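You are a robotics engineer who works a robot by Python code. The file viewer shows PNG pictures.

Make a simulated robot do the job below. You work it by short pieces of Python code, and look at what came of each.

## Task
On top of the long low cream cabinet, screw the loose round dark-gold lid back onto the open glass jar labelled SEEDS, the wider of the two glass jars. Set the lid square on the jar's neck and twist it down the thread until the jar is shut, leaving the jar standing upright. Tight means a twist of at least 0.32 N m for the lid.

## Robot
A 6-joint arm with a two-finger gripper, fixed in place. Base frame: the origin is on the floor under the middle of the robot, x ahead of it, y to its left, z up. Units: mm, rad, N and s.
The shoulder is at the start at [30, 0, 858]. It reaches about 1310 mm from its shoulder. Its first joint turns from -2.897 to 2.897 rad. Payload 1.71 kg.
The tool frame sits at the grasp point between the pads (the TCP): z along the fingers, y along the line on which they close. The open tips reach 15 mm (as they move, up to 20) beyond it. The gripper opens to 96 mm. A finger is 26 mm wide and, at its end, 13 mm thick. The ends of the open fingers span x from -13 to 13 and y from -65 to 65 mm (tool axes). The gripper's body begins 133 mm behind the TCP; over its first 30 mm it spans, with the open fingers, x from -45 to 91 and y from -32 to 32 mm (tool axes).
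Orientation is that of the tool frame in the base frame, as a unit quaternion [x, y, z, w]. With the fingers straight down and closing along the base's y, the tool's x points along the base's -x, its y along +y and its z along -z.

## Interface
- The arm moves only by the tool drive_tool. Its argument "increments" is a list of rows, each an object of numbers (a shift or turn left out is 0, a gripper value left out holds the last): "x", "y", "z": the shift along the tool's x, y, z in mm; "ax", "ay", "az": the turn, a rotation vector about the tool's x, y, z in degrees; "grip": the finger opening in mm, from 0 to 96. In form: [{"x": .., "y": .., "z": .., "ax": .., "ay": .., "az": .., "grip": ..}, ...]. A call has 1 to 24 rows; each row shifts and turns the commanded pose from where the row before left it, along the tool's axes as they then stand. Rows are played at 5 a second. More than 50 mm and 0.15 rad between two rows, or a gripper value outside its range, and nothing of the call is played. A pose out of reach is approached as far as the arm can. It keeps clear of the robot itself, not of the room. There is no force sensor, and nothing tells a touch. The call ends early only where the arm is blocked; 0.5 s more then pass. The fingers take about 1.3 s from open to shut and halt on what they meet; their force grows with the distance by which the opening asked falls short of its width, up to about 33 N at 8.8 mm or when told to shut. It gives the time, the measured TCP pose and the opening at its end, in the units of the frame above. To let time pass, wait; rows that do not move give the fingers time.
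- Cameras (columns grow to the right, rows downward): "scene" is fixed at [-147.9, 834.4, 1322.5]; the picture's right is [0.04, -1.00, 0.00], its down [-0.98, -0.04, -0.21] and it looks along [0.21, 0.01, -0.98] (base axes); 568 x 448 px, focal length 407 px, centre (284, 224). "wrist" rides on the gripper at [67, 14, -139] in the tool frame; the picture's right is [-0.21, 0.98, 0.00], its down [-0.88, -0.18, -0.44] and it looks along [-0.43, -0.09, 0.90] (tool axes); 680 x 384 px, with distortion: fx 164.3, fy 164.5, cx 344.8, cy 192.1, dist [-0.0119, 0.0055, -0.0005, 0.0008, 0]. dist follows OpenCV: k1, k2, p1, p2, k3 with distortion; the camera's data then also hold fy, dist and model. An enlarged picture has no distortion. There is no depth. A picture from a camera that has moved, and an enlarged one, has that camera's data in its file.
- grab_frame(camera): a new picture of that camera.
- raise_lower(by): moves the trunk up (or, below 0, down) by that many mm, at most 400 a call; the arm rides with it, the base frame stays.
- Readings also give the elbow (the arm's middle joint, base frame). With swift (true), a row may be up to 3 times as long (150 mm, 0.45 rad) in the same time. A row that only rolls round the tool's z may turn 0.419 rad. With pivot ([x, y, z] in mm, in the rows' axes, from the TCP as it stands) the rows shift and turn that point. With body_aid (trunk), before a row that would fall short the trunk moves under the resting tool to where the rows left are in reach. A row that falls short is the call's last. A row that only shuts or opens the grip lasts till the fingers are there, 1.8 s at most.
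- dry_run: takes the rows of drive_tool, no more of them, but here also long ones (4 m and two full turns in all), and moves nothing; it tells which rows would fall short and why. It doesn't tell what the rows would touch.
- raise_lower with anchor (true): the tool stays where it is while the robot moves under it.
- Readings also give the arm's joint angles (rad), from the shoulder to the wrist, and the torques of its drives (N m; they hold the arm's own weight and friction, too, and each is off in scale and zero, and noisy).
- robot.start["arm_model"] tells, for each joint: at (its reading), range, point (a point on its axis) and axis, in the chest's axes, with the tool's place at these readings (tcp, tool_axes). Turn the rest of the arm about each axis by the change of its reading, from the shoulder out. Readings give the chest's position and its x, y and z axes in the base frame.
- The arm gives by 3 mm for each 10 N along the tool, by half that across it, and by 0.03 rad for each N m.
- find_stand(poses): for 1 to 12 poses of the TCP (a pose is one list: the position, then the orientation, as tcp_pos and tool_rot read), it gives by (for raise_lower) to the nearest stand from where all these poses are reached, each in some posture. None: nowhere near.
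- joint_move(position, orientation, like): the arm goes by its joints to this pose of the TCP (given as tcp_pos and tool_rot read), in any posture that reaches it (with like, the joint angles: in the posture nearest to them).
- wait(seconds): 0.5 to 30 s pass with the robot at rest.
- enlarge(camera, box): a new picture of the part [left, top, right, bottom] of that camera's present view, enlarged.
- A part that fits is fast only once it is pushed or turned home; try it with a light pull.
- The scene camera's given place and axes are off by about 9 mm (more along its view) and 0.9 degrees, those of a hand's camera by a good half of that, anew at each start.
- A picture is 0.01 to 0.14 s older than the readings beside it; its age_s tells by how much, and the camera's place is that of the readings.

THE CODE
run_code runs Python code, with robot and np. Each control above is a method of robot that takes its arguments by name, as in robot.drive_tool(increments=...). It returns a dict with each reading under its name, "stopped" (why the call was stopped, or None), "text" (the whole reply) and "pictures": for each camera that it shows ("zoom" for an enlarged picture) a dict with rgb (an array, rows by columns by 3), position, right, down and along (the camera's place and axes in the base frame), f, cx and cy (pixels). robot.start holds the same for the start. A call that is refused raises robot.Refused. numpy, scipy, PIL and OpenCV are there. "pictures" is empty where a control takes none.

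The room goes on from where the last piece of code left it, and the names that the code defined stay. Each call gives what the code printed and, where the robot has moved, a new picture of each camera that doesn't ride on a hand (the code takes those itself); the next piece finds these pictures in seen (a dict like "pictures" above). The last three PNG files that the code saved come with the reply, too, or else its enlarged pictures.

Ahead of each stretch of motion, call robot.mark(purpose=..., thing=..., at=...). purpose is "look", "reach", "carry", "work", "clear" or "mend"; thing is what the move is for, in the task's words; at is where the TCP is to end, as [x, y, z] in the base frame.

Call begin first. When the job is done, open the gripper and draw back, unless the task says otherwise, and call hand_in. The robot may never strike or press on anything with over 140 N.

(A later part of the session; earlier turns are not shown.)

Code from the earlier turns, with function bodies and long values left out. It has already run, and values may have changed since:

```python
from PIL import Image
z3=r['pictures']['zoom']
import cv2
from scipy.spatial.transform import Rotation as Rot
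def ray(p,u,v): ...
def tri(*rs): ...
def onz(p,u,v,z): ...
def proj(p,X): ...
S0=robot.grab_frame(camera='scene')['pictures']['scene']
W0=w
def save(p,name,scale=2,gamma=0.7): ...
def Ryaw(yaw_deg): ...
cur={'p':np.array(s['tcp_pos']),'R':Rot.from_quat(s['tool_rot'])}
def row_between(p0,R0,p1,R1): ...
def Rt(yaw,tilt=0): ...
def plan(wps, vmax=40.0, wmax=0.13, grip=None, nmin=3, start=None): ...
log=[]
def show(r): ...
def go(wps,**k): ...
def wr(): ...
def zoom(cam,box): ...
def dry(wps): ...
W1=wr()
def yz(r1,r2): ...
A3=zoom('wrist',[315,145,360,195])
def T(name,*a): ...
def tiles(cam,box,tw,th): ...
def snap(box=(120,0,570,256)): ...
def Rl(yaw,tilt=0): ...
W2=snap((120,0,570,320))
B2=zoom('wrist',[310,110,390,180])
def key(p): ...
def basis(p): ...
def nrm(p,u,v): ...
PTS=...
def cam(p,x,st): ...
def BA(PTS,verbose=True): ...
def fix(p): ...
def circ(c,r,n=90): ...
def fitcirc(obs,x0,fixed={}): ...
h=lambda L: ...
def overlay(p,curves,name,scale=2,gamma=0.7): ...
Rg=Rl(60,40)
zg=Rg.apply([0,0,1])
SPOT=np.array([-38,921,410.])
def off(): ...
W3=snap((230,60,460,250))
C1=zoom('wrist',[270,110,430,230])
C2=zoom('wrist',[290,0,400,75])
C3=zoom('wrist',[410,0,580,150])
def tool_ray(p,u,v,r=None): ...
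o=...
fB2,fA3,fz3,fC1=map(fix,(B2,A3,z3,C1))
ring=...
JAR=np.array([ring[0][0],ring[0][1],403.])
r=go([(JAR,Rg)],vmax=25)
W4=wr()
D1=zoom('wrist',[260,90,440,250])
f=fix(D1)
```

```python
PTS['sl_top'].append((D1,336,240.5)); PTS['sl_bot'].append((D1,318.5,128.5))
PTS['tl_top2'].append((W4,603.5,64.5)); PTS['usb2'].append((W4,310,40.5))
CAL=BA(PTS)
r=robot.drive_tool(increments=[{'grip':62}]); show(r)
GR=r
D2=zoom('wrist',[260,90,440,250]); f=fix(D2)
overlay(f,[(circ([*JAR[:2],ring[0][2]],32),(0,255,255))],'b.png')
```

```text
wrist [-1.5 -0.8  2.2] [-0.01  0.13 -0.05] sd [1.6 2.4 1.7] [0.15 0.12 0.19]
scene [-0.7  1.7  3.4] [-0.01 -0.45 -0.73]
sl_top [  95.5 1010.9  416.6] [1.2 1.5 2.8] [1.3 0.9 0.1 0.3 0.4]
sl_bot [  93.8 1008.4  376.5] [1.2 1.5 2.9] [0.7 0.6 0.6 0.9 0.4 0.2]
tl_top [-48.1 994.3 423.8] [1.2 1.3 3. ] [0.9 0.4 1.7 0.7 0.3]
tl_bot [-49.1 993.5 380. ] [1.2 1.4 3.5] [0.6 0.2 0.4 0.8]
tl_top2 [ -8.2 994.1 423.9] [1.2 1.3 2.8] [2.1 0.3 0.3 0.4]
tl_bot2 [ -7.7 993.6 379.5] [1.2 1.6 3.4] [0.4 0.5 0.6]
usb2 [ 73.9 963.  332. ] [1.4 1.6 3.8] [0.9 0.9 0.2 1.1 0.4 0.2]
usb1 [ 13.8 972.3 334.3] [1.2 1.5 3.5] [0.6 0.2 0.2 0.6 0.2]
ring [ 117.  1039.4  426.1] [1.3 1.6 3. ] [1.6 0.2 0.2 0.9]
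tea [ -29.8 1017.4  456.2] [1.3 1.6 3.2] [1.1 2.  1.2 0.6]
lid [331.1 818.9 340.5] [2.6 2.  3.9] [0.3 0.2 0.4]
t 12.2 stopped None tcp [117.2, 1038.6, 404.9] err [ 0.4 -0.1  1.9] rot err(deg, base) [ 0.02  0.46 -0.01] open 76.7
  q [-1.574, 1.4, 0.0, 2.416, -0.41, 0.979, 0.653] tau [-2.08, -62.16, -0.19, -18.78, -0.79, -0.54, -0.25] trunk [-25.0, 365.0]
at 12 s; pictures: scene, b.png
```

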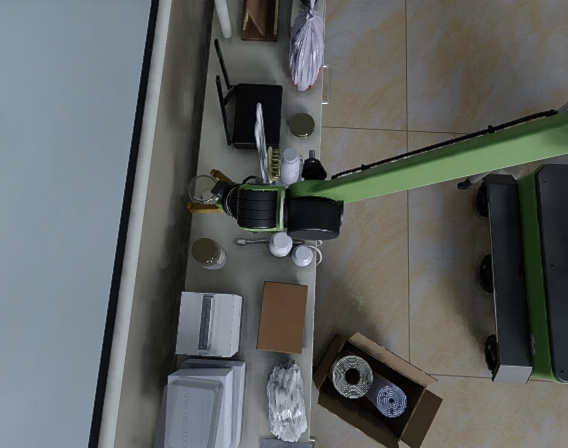

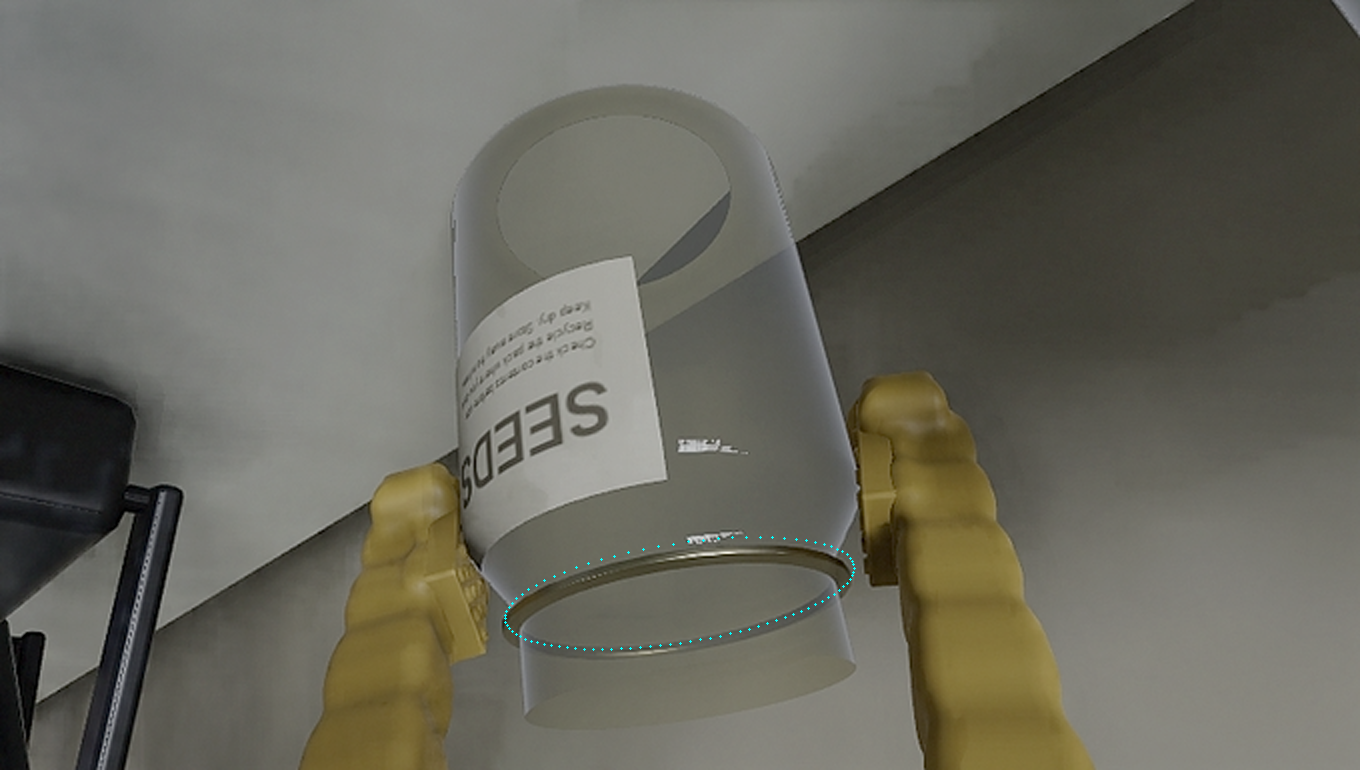

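```python
SPOT=np.array([-39,922,403.])
robot.mark(purpose='carry',thing='glass jar labelled SEEDS',at=[float(a) for a in SPOT])
r=go([(JAR+[-6,-14,32],Rg),([85,975,485],Rl(64,40)),([35,930,510],Rl(74,40)),([-25,922,510],Rl(85,40)),(SPOT+[0,0,92],Rl(87,40))],vmax=24,wmax=0.1)
print(r['chest position'])
W5=wr(); save(W5,'a.png',2)
E1=zoom('wrist',[260,90,440,250]); save(E1,'b.png',2)
save(zoom('scene',[175,190,325,320]),'c.png',2,0.7)
```

```text
t 15.3 stopped None tcp [-38.8, 922.8, 495.8] err [0.2 0.8 0.8] rot err(deg, base) [ 0.23 -0.05 -0.21] open 62.0
  q [-1.686, 1.086, 0.0, 2.637, -0.157, 0.883, 0.222] tau [-2.47, -54.37, 0.31, -16.03, -0.33, -0.66, -0.28] trunk [-25.0, 365.0]
[13.0, 0.7, 859.0]
at 15 s; pictures: scene, a.png, b.png, c.png
```

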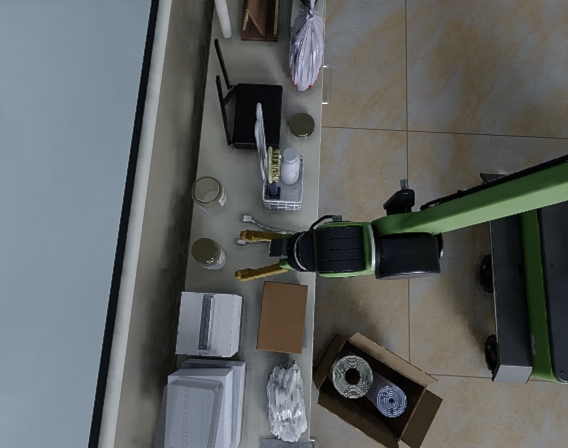

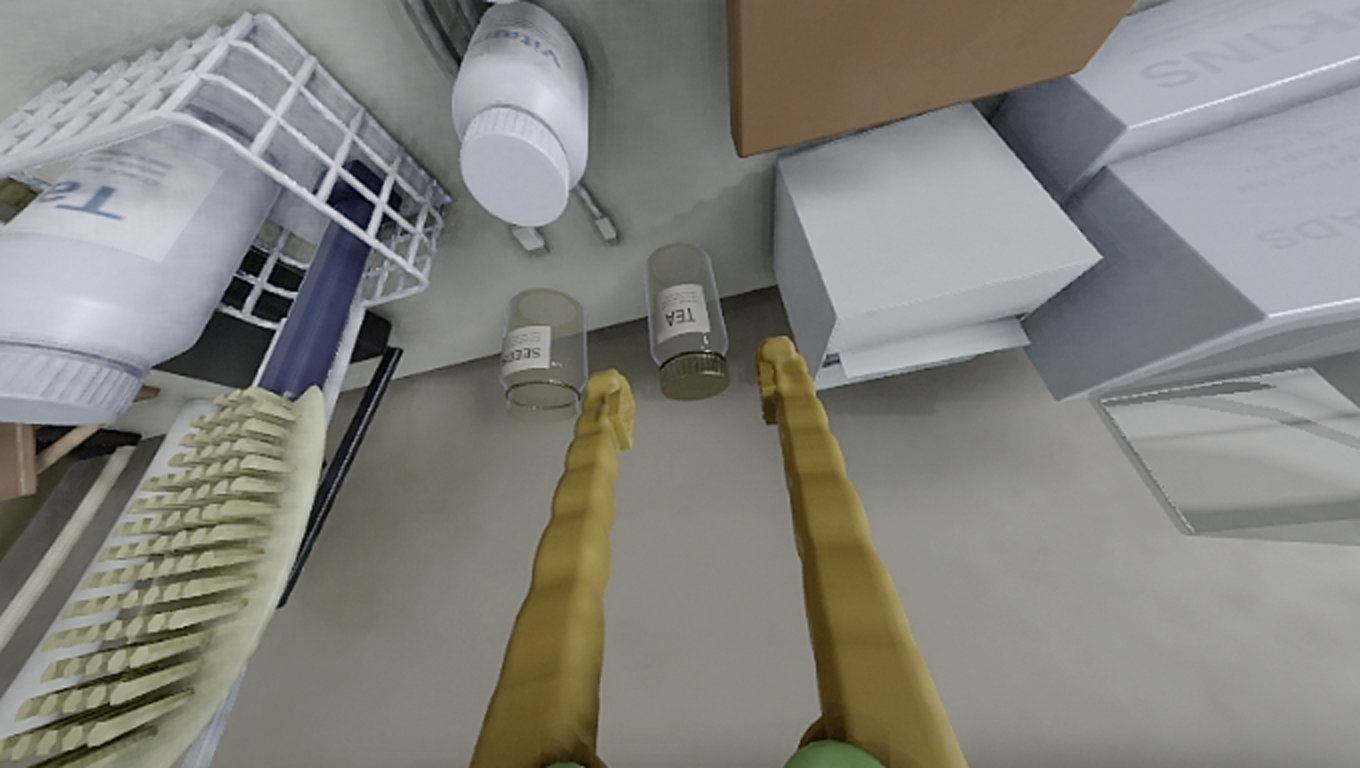

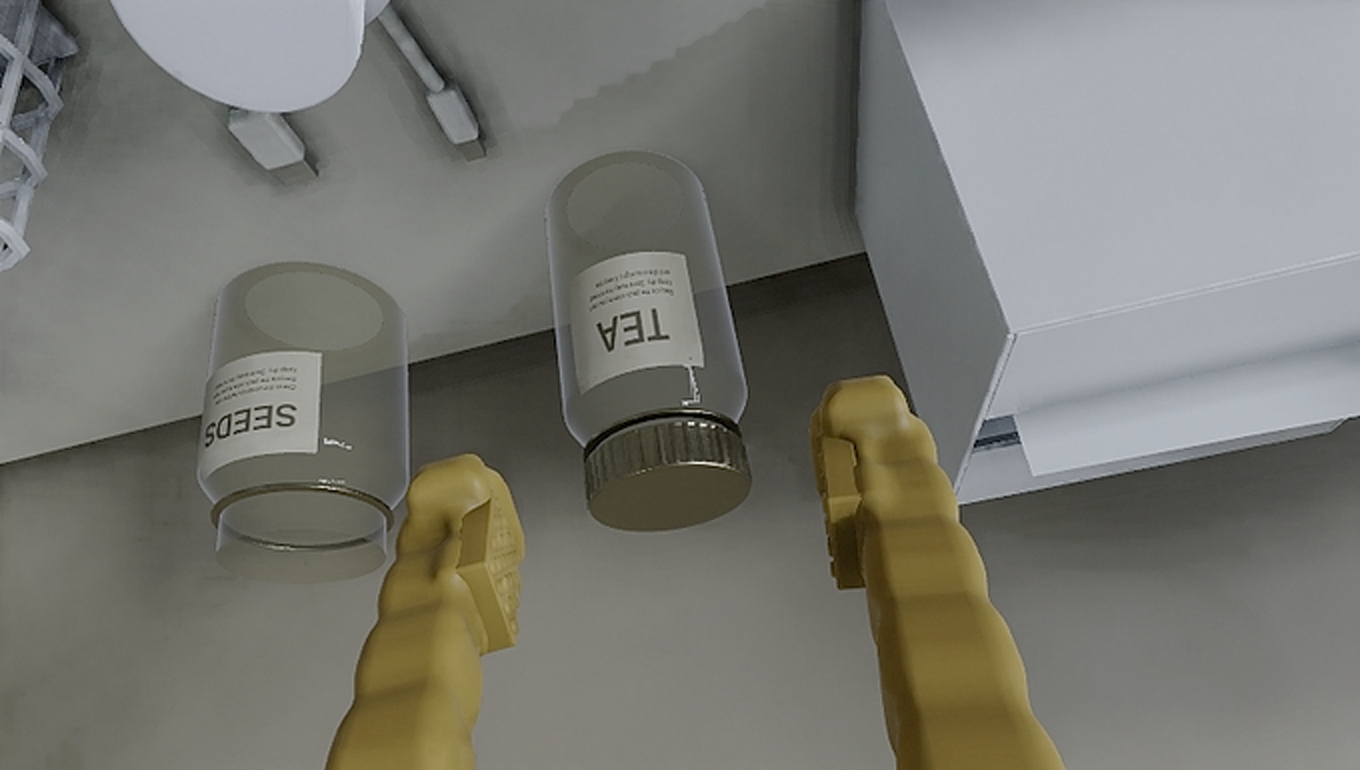

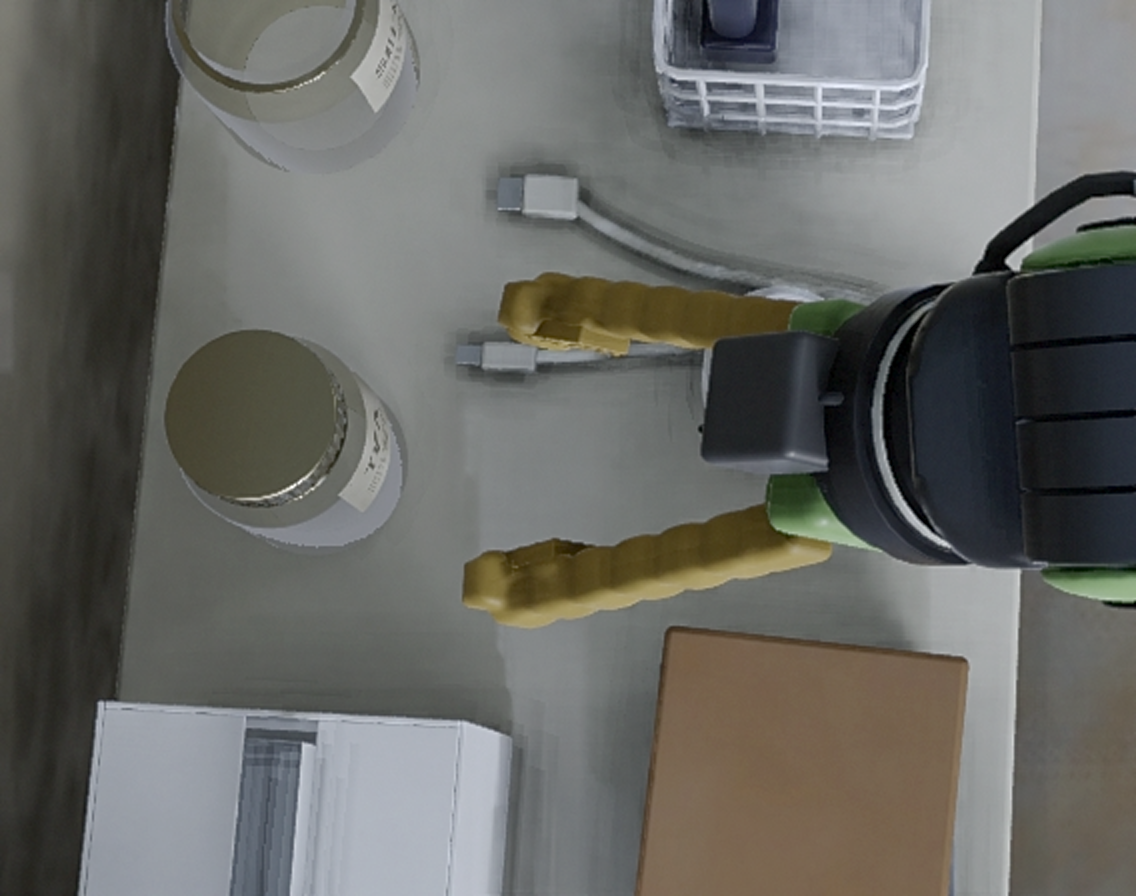

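```python
E2=zoom('scene',[175,165,245,220]); save(E2,'a.png',2,0.8)
E3=zoom('wrist',[235,135,310,215]); save(E3,'b.png',2,0.8)
E4=zoom('wrist',[280,160,410,240]); save(E4,'c.png',2,0.8)
def sym(p,uvR,uvL,r):
    f=fix(p); o1,d1=tool_ray(f,uvR[0]/2,uvR[1]/2,r); o2,d2=tool_ray(f,uvL[0]/2,uvL[1]/2,r); m=np.array([1,-1,1])
    x,e=tri((o1,d1),(o2*m,d2*m)); return np.round(x,1),round(float(e[0]),1)
for i,l in enumerate(log): print(i,l['time'],l['tcp_pos'],l['opening'])
print(sym(C1,(999,649),(361,760),log[2]),sym(C1,(991,523),(316,650),log[2]),sym(C1,(991,440),(318,567),log[2]),sym(C1,(1010,367),(292,508),log[2]),sym(C1,(1090,360),(215,528),log[2]))
```

```text
0 4.4 [64.4, 809.9, 690.8] 96.2
1 6.7 [56.3, 967.5, 587.3] 96.2
2 9.5 [96.7, 994.8, 469.9] 96.2
3 11.2 [117.2, 1037.7, 404.3] 96.2
4 12.2 [117.2, 1038.6, 404.9] 76.7
5 15.3 [-38.8, 922.8, 495.8] 62.0
(array([ -6.3,  39.3, -33.8]), 0.1) (array([ 10.1,  39.6, -33.2]), 0.3) (array([ 9.5, 46.4, -9.6]), 0.0) (array([13. , 53.9,  5.8]), 0.1) (array([15.4, 61.8, -2.9]), 0.1)
at 15 s; pictures: a.png, b.png, c.png
```

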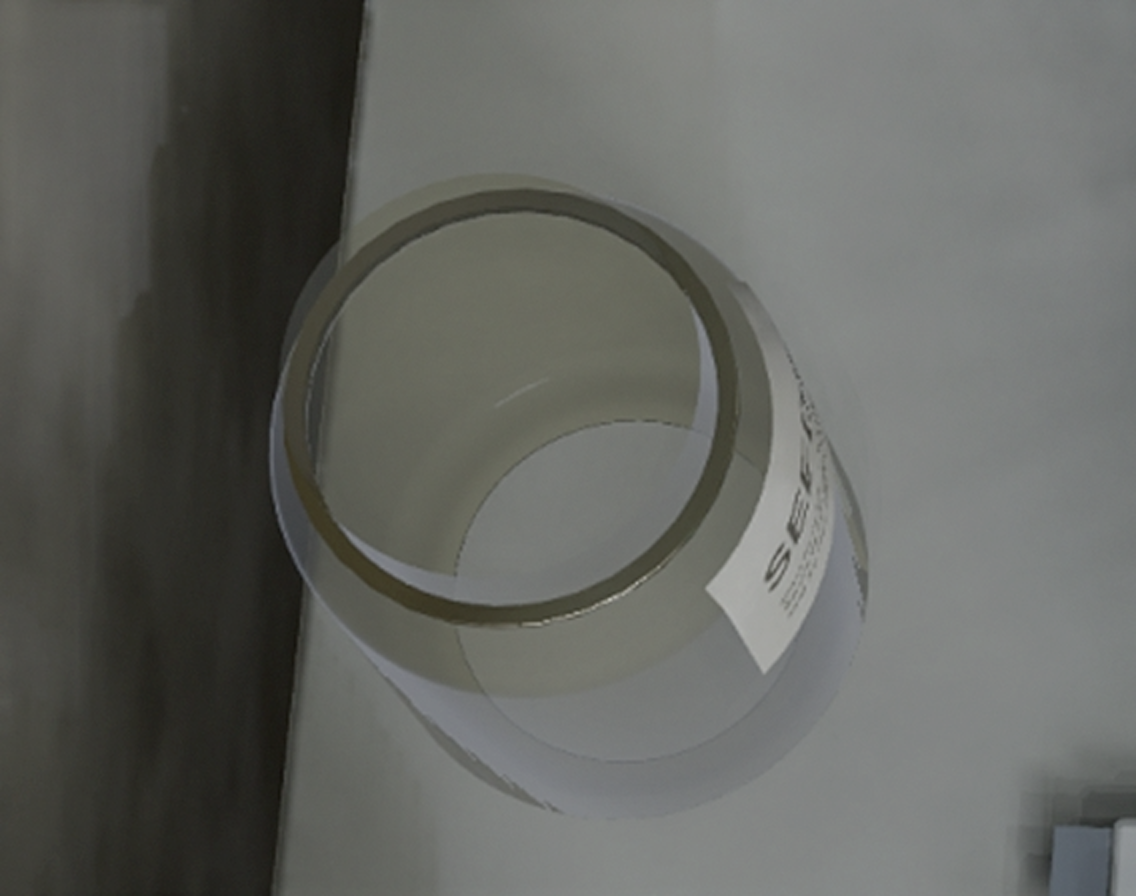

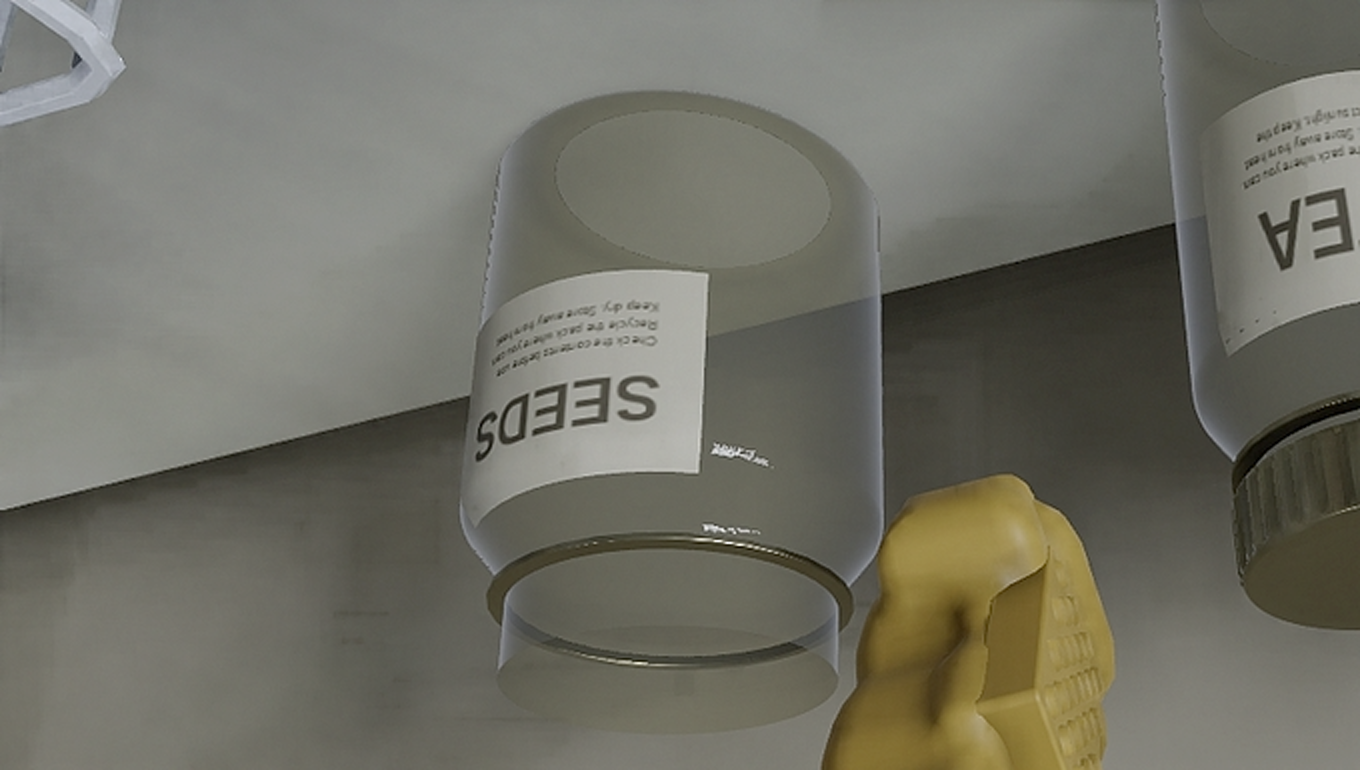

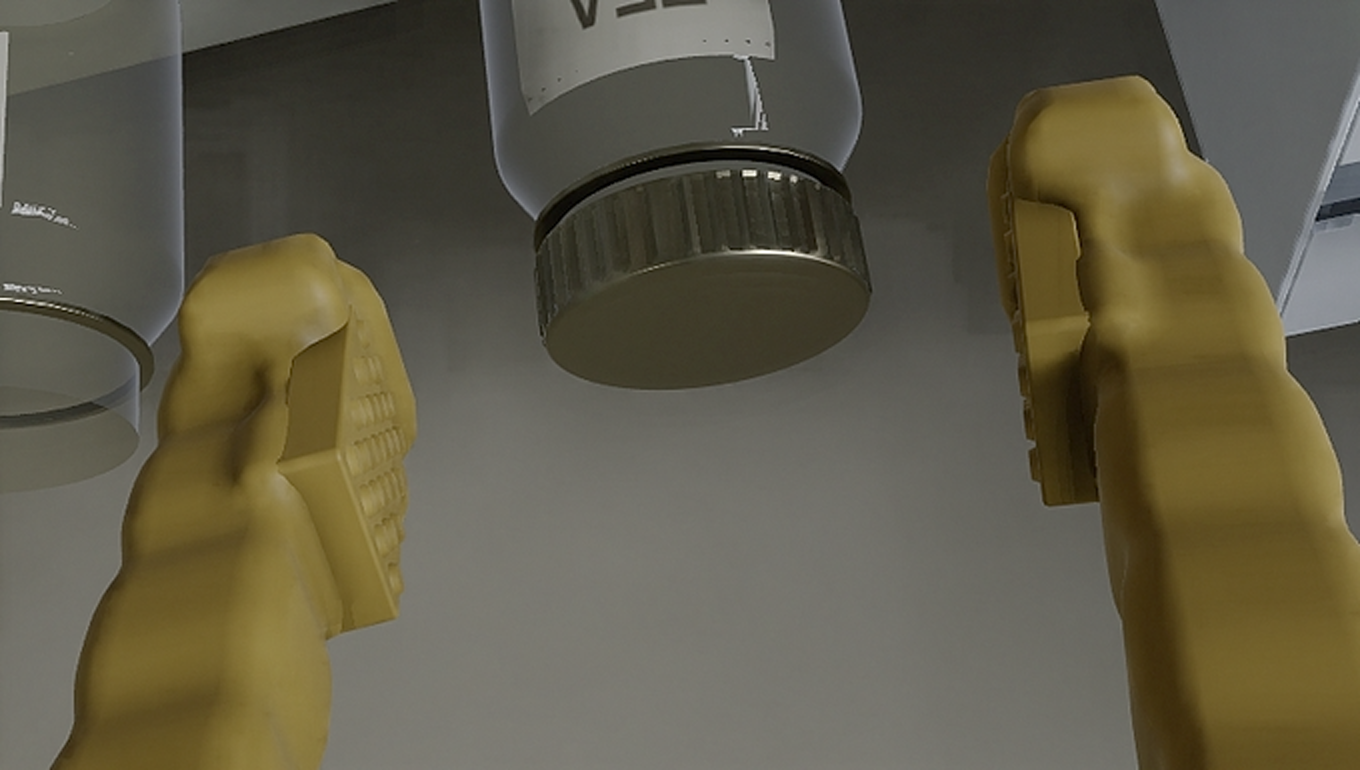

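```python
PTS['tl_top'].append((E4,387.5,29.5)); PTS['tl_top2'].append((E4,265,57.5)); PTS['tl_bot'].append((E1,342.5,127)); PTS['tl_bot2'].append((E3,601,62))
PTS['sl2_top']=[(E3,349.5,236),(E2,353.5,294.5)]; PTS['sl2_bot']=[(E3,354.5,137),(E2,382.5,336.5)]
CAL=BA(PTS)
fE2,fE3=fix(E2),fix(E3)
ring2=fitcirc([(fE2,h([(284,410),(520,189),(738,405),(510,627)])),(fE3,h([(487,598),(660,533),(853,605),(680,667)]))],[112,1030,427,32]); print(ring2)
print('base',fitcirc([(fE2,h([(635,420),(454,585),(620,762)])),(fE3,h([(555,170),(670,110),(831,205),(720,267)]))],[112,1030,328,27]))
# profile of the jar from its silhouette in D1 (radius against height)
fD1=fix(D1)
def prof(p,u,v,c):
    o,d=ray(p,u,v); t=((np.array(c[:2])-o[:2])@d[:2])/(d[:2]@d[:2]); X=o+t*d; return np.round([np.linalg.norm(X[:2]-c[:2]),X[2]],1)
c0=np.array([117.0,1039.0])
print([prof(fD1,u/2,v/2,c0) for u,v in [(775,160),(800,240),(835,370),(864,480),(862,510),(850,545),(846,600),(861,662)]])
print([prof(fD1,u/2,v/2,c0) for u,v in [(457,200),(460,350),(468,520),(472,555),(510,610),(525,650),(529,715)]])
```

```text
wrist [-1.9 -1.2  3. ] [-0.03  0.15 -0.08] sd [1.4 2.4 1.5] [0.15 0.11 0.17]
scene [-0.6  1.5  3.8] [-0.   -0.46 -0.75]
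sl_top [  96.1 1011.1  415.7] [1.1 1.3 2.7] [1.4 1.  0.1 0.4 0.4]
sl_bot [  94.4 1008.6  375.5] [1.1 1.3 2.9] [0.6 0.6 0.7 1.  0.4 0.3]
tl_top [-47.7 994.4 422.8] [1.1 1.2 2.7] [1.  0.5 1.6 0.8 0.2 0.3]
tl_bot [-48.6 993.7 378.7] [1.1 1.3 3. ] [0.6 0.1 0.4 0.8 0.1]
tl_top2 [ -7.7 994.2 422.9] [1.1 1.2 2.7] [2.1 0.2 0.3 0.4 0.1]
tl_bot2 [ -7.4 995.1 375.9] [1.1 1.5 3.1] [0.9 0.7 1.3 0.9]
usb2 [ 74.6 963.3 330.6] [1.3 1.4 3.6] [0.9 0.8 0.3 1.1 0.4 0.1]
usb1 [ 14.3 972.4 333. ] [1.1 1.3 3.3] [0.7 0.1 0.2 0.6 0.2]
ring [ 117.6 1039.6  425. ] [1.2 1.5 2.9] [1.5 0.2 0.2 1. ]
tea [ -29.4 1017.6  455.1] [1.2 1.4 3. ] [1.1 2.  1.3 0.5]
lid [331.8 819.1 339.6] [2.6 1.8 4. ] [0.3 0.2 0.4]
sl2_top [  92.5 1003.9  415.6] [1.1 1.3 2.8] [0.2 0.2]
sl2_bot [  90.9 1001.7  375.4] [1.2 1.3 2.9] [0.1 0.1]
(array([ 114.9, 1031.8,  426.3,   32.2]), 0.26)
base (array([ 115. , 1031.8,  329. ,   27.5]), 0.23)
[array([ 36.8, 330.7]), array([ 37.4, 354. ]), array([ 37.3, 386.4]), array([ 37.1, 410. ]), array([ 35.4, 415.3]), array([ 31.8, 420.9]), array([ 28.8, 430.3]), array([ 28.8, 441.3])]
[array([ 37.3, 327.4]), array([ 38.1, 368.2]), array([ 38.1, 405.8]), array([ 37.6, 412.6]), array([ 31.5, 423. ]), array([ 29.4, 430.4]), array([ 29.5, 441.6])]
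at 15 s; pictures: none, as the robot has not moved
```

```python
def warp_wall(p,y,xr=(-250,330),zr=(300,680),st=1.0):
    xs=np.arange(xr[0],xr[1],st); zs=np.arange(zr[1],zr[0],-st)
    X,Z=np.meshgrid(xs,zs); P3=np.stack([X.ravel(),np.full(X.size,float(y)),Z.ravel()],1)
    q=proj(fix(p),P3).astype(np.float32)
    return cv2.remap(p['rgb'],q[:,0].reshape(X.shape),q[:,1].reshape(X.shape),cv2.INTER_CUBIC)
ims=[]
for p in (W0,W1,W2,W3,W5,S0):
    im=cv2.cvtColor(warp_wall(p,1110),cv2.COLOR_RGB2GRAY).astype(np.float32)
    hp=cv2.GaussianBlur(im,(0,0),2.5)-cv2.GaussianBlur(im,(0,0),16)
    ims.append(np.clip(128+hp*25,0,255).astype(np.uint8))
Image.fromarray(np.vstack([np.hstack(ims[:2]),np.hstack(ims[2:4]),np.hstack(ims[4:])])).save('a.png')
save(zoom('wrist',[110,200,330,330]),'b.png',2,0.7)
```

```text
at 15 s; pictures: a.png, b.png
```

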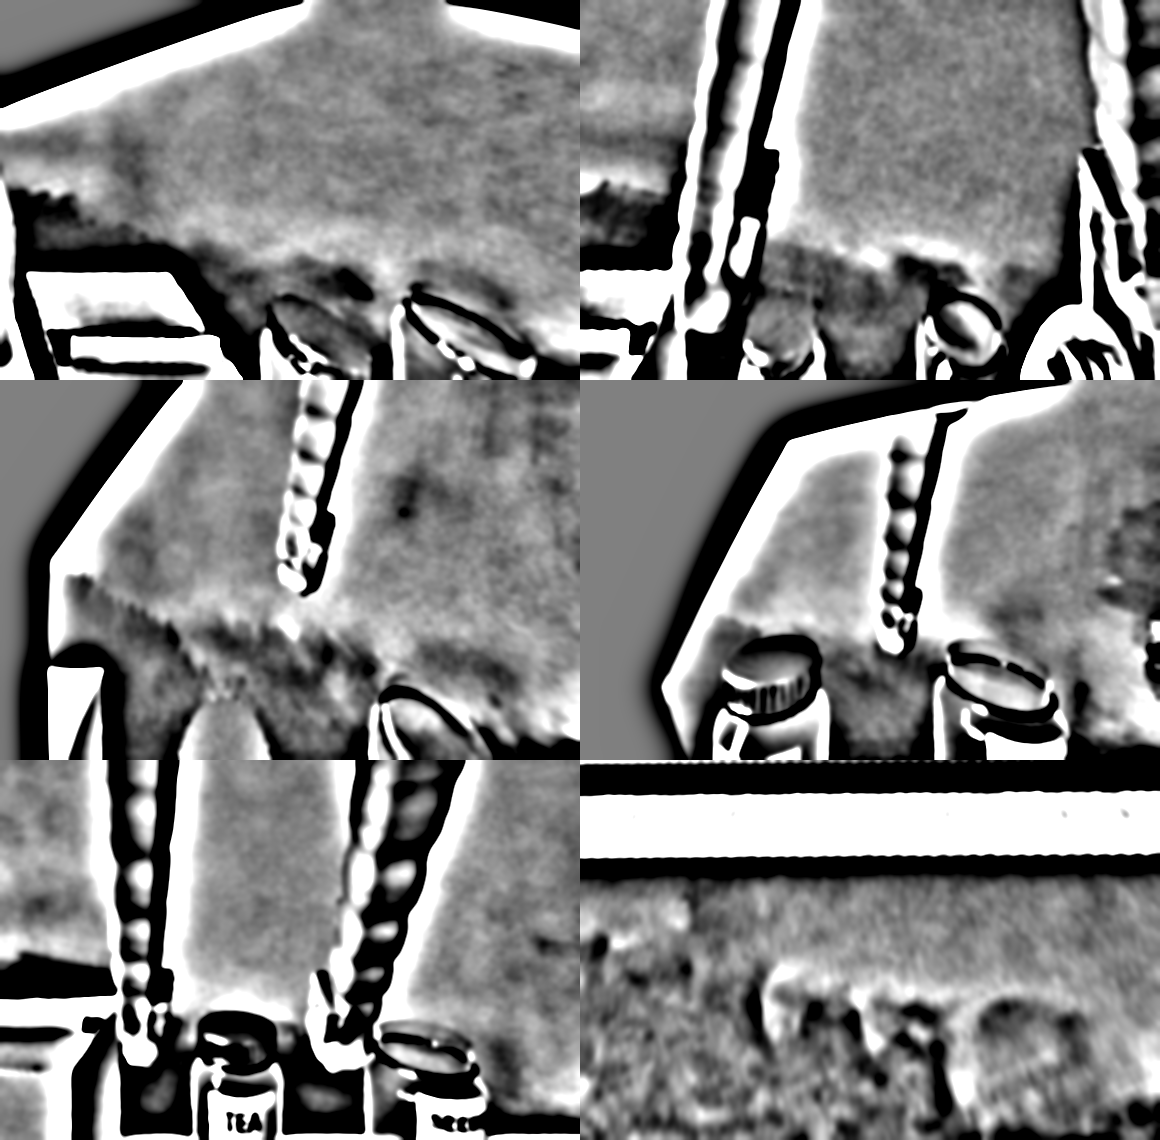

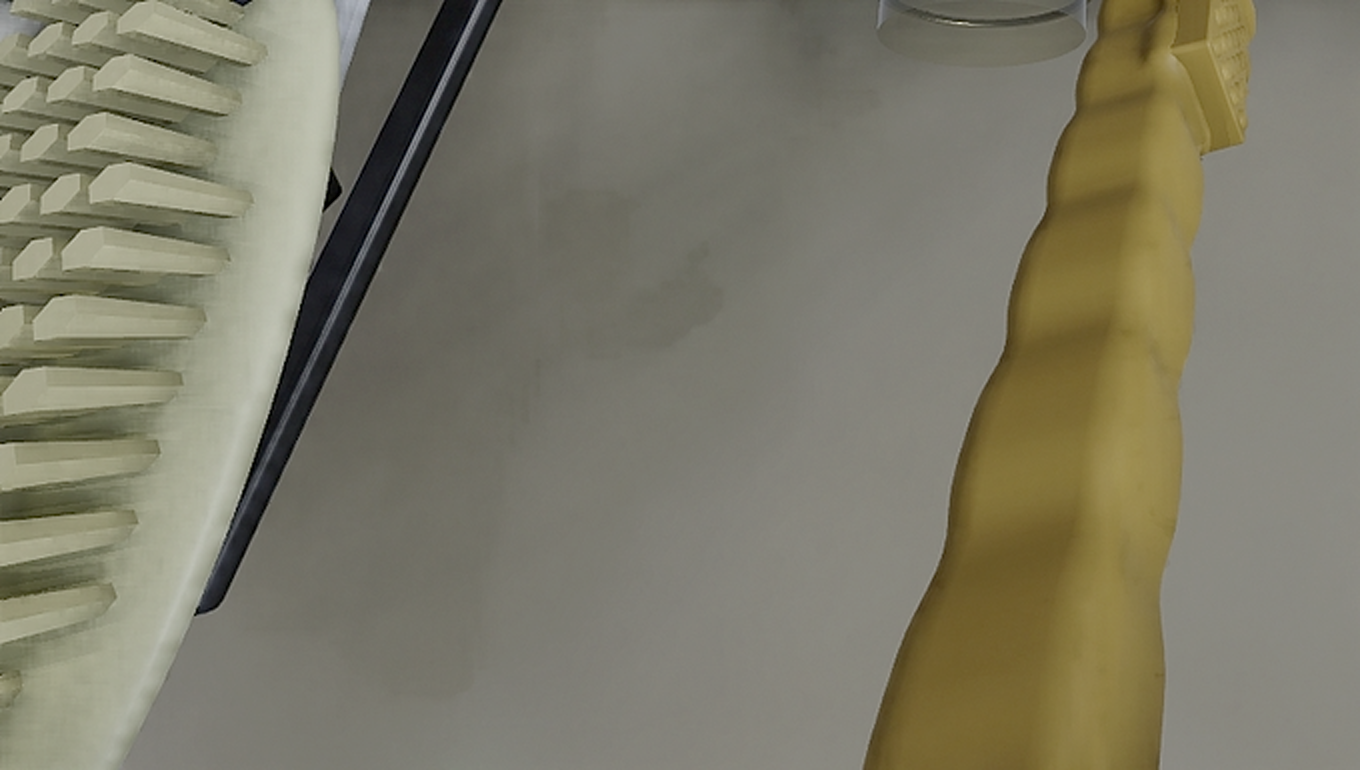

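```python
Rg=Rl(60,41); zg=Rg.apply([0,0,1])
AX=np.array([114.8,1031.7,392.]); G2=AX+21*zg
print(G2, dry([([60,950,490],Rl(66,41)),(G2-80*zg,Rg),(G2,Rg),(G2+[0,0,-6],Rg)]))
robot.mark(purpose='mend',thing='glass jar labelled SEEDS',at=[float(a) for a in G2])
r=go([([58,950,488],Rl(66,41)),(G2-85*zg,Rg),(G2-32*zg,Rg)],vmax=30,wmax=0.11,grip=96)
F1=zoom('wrist',[260,90,440,250]); f=fix(F1)
overlay(f,[(circ([114.9,1031.8,426.3],32.2),(0,255,255)),(circ([114.9,1031.8,329],27.5),(0,255,0))],'b.png')
save(wr(),'a.png',2)
```

```text
[ 121.6886198  1043.6314395   376.15109882] would fall short: row 4 (row 4: joint 2 at its end (1 is at the shoulder); short by 5.0 mm and 0.0 rad; no clear posture reaches the last pose from here; it does with the tool turned by [-0.087, 0.209, 0.122] rad about the base axes; with body_aid the robot looks for a place from which the rows are in reach)
t 17.7 stopped None tcp [112.0, 1023.9, 400.8] err [ 0.8 -1.6  0.5] rot err(deg, base) [0.1  0.26 0.02] open 96.1
  q [-1.581, 1.386, 0.0, 2.457, -0.426, 0.97, 0.663] tau [-2.26, -61.42, -0.48, -18.87, -0.7, -0.71, -0.34] trunk [-25.0, 365.0]
at 18 s; pictures: scene, b.png, a.png
```

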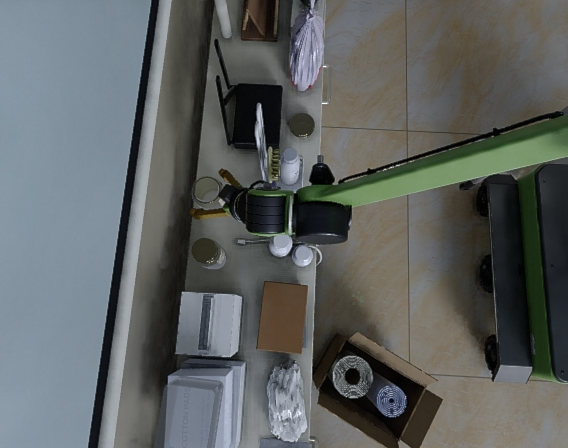

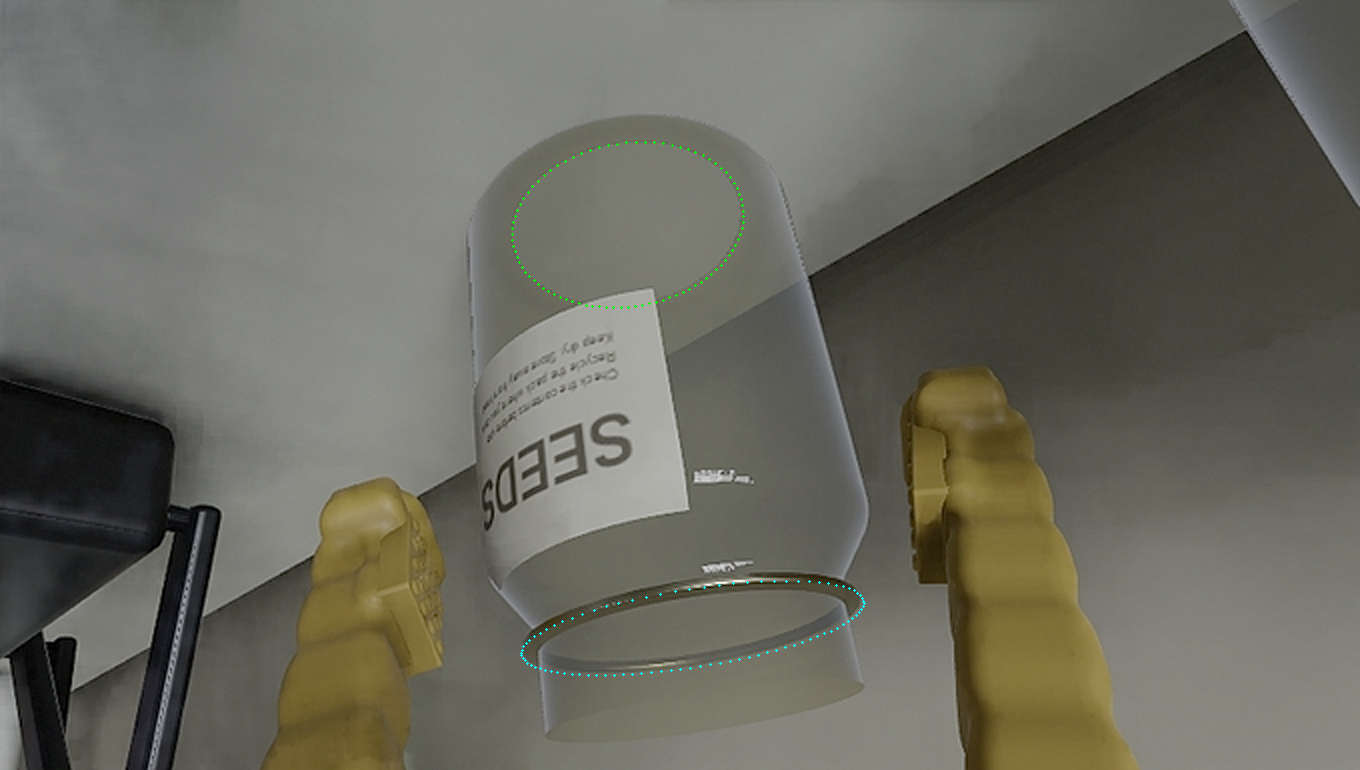

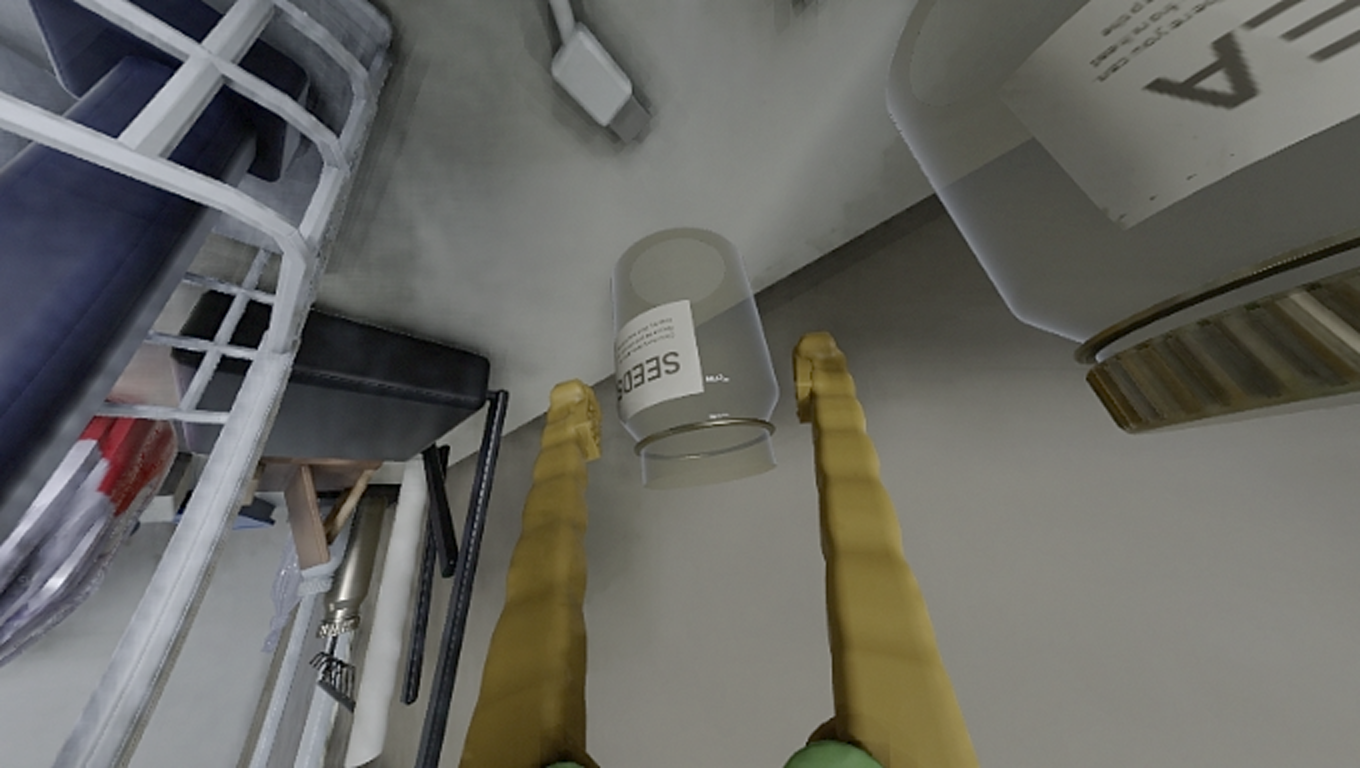

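```python
G2c=G2+np.array([-0.8,0.6,1.0])
r=go([(G2c,Rg)],vmax=12)
F2=zoom('wrist',[260,110,440,280]); f=fix(F2)
overlay(f,[(circ([114.9,1031.8,426.3],32.2),(0,255,255)),(circ([114.9,1031.8,329],27.5),(0,255,0))],'b.png')
save(wr(),'a.png',2)
```

```text
t 19.1 stopped None tcp [121.0, 1044.6, 376.5] err [ 0.1  0.4 -0.7] rot err(deg, base) [0.1  0.26 0.02] open 96.1
  q [-1.571, 1.457, 0.0, 2.419, -0.421, 0.965, 0.653] tau [-2.17, -63.07, 0.15, -19.32, -0.66, -0.7, -0.22] trunk [-25.0, 365.0]
at 19 s; pictures: scene, b.png, a.png
```

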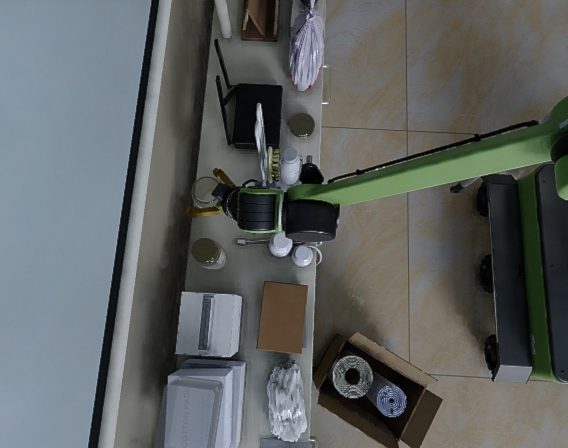

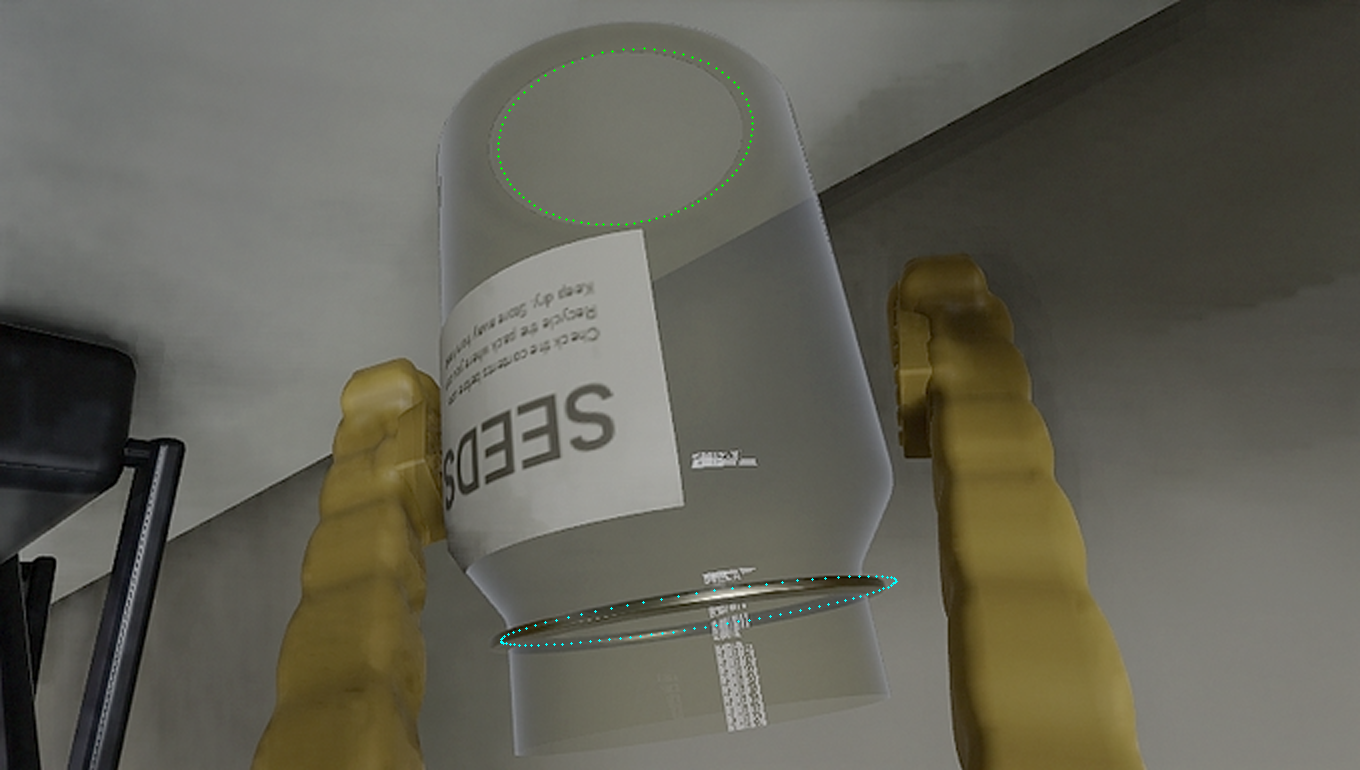

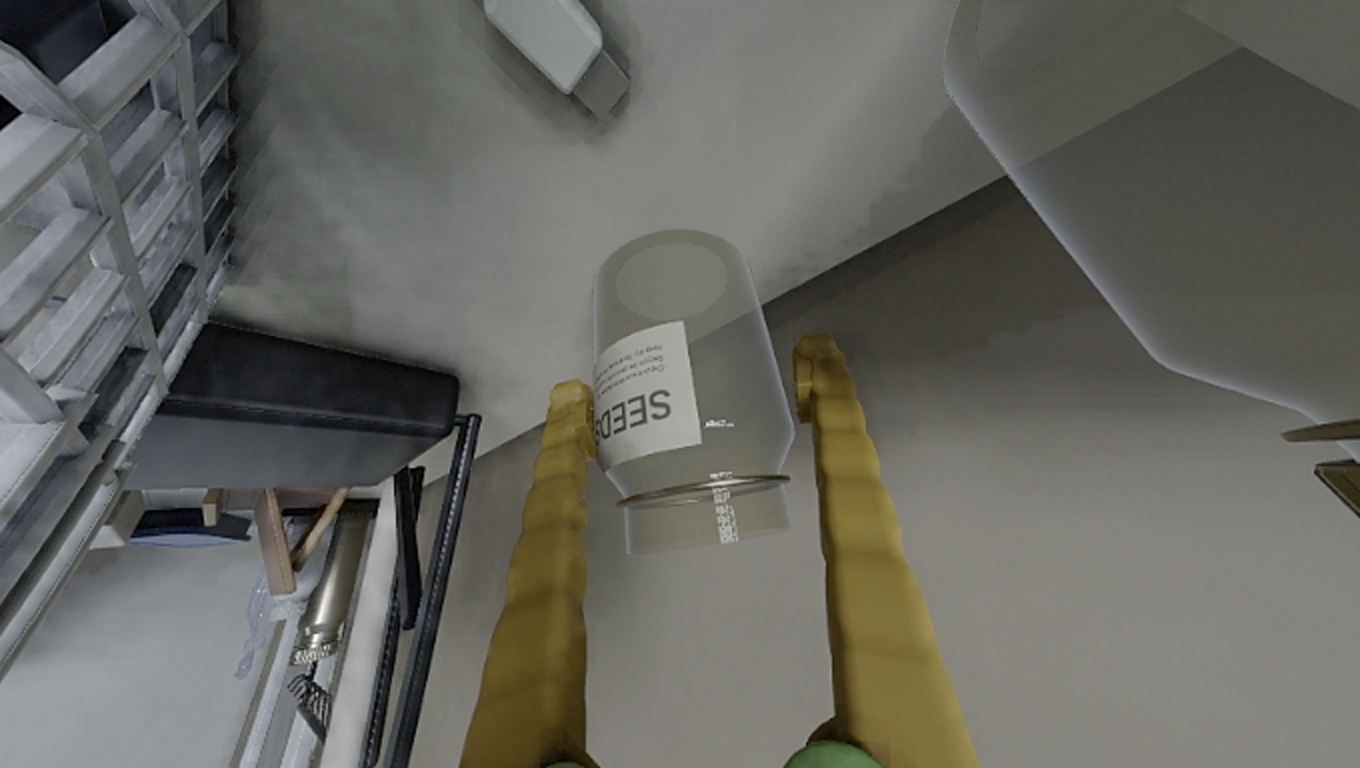

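```python
r=robot.drive_tool(increments=[{'grip':66}]); show(r); GR=r
F3=zoom('wrist',[260,110,440,280]); save(F3,'a.png',2)
```

```text
t 20.1 stopped None tcp [120.1, 1043.5, 376.4] err [-0.8 -0.7 -0.8] rot err(deg, base) [-0.04  0.42  0.15] open 88.6
  q [-1.569, 1.457, 0.0, 2.419, -0.417, 0.965, 0.651] tau [-2.56, -63.12, 0.25, -19.46, -0.65, -0.77, -0.29] trunk [-25.0, 365.0]
at 20 s; pictures: scene, a.png
```

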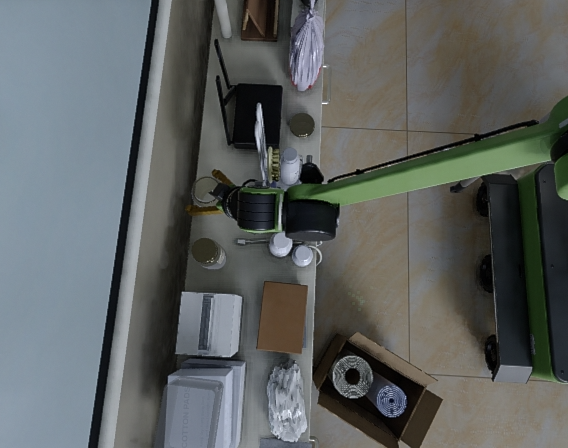

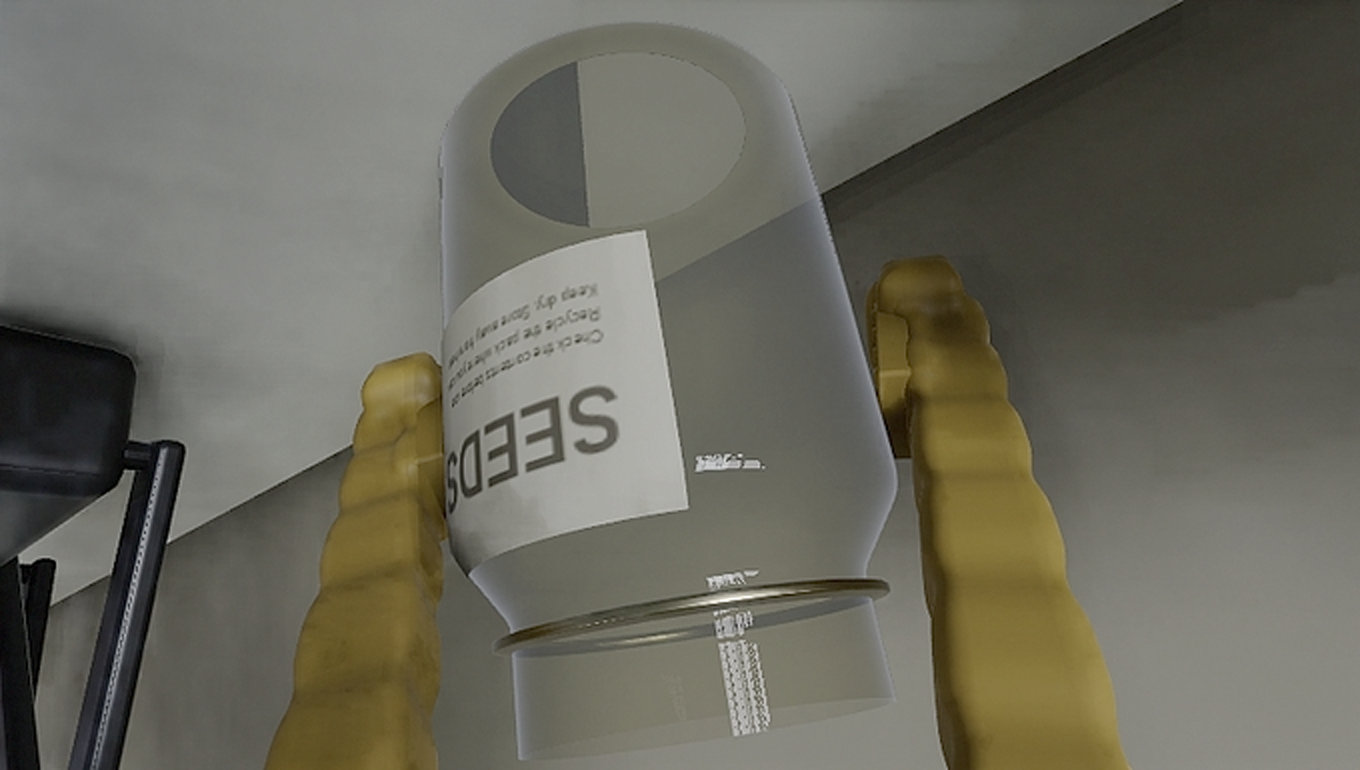

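```python
robot.mark(purpose='carry',thing='glass jar labelled SEEDS',at=[-33,938,376])
r=go([(G2c+[-1,-3,14],Rg)],vmax=10)
F4=zoom('wrist',[260,110,440,280]); save(F4,'a.png',2)
```

```text
t 21.2 stopped None tcp [119.8, 1040.9, 391.2] err [-0.1 -0.3  0. ] rot err(deg, base) [0.16 0.37 0.13] open 88.6
  q [-1.573, 1.426, 0.0, 2.423, -0.419, 0.965, 0.653] tau [-2.27, -63.24, -0.12, -20.76, -1.0, -0.85, -0.24] trunk [-25.0, 365.0]
at 21 s; pictures: scene, a.png
```

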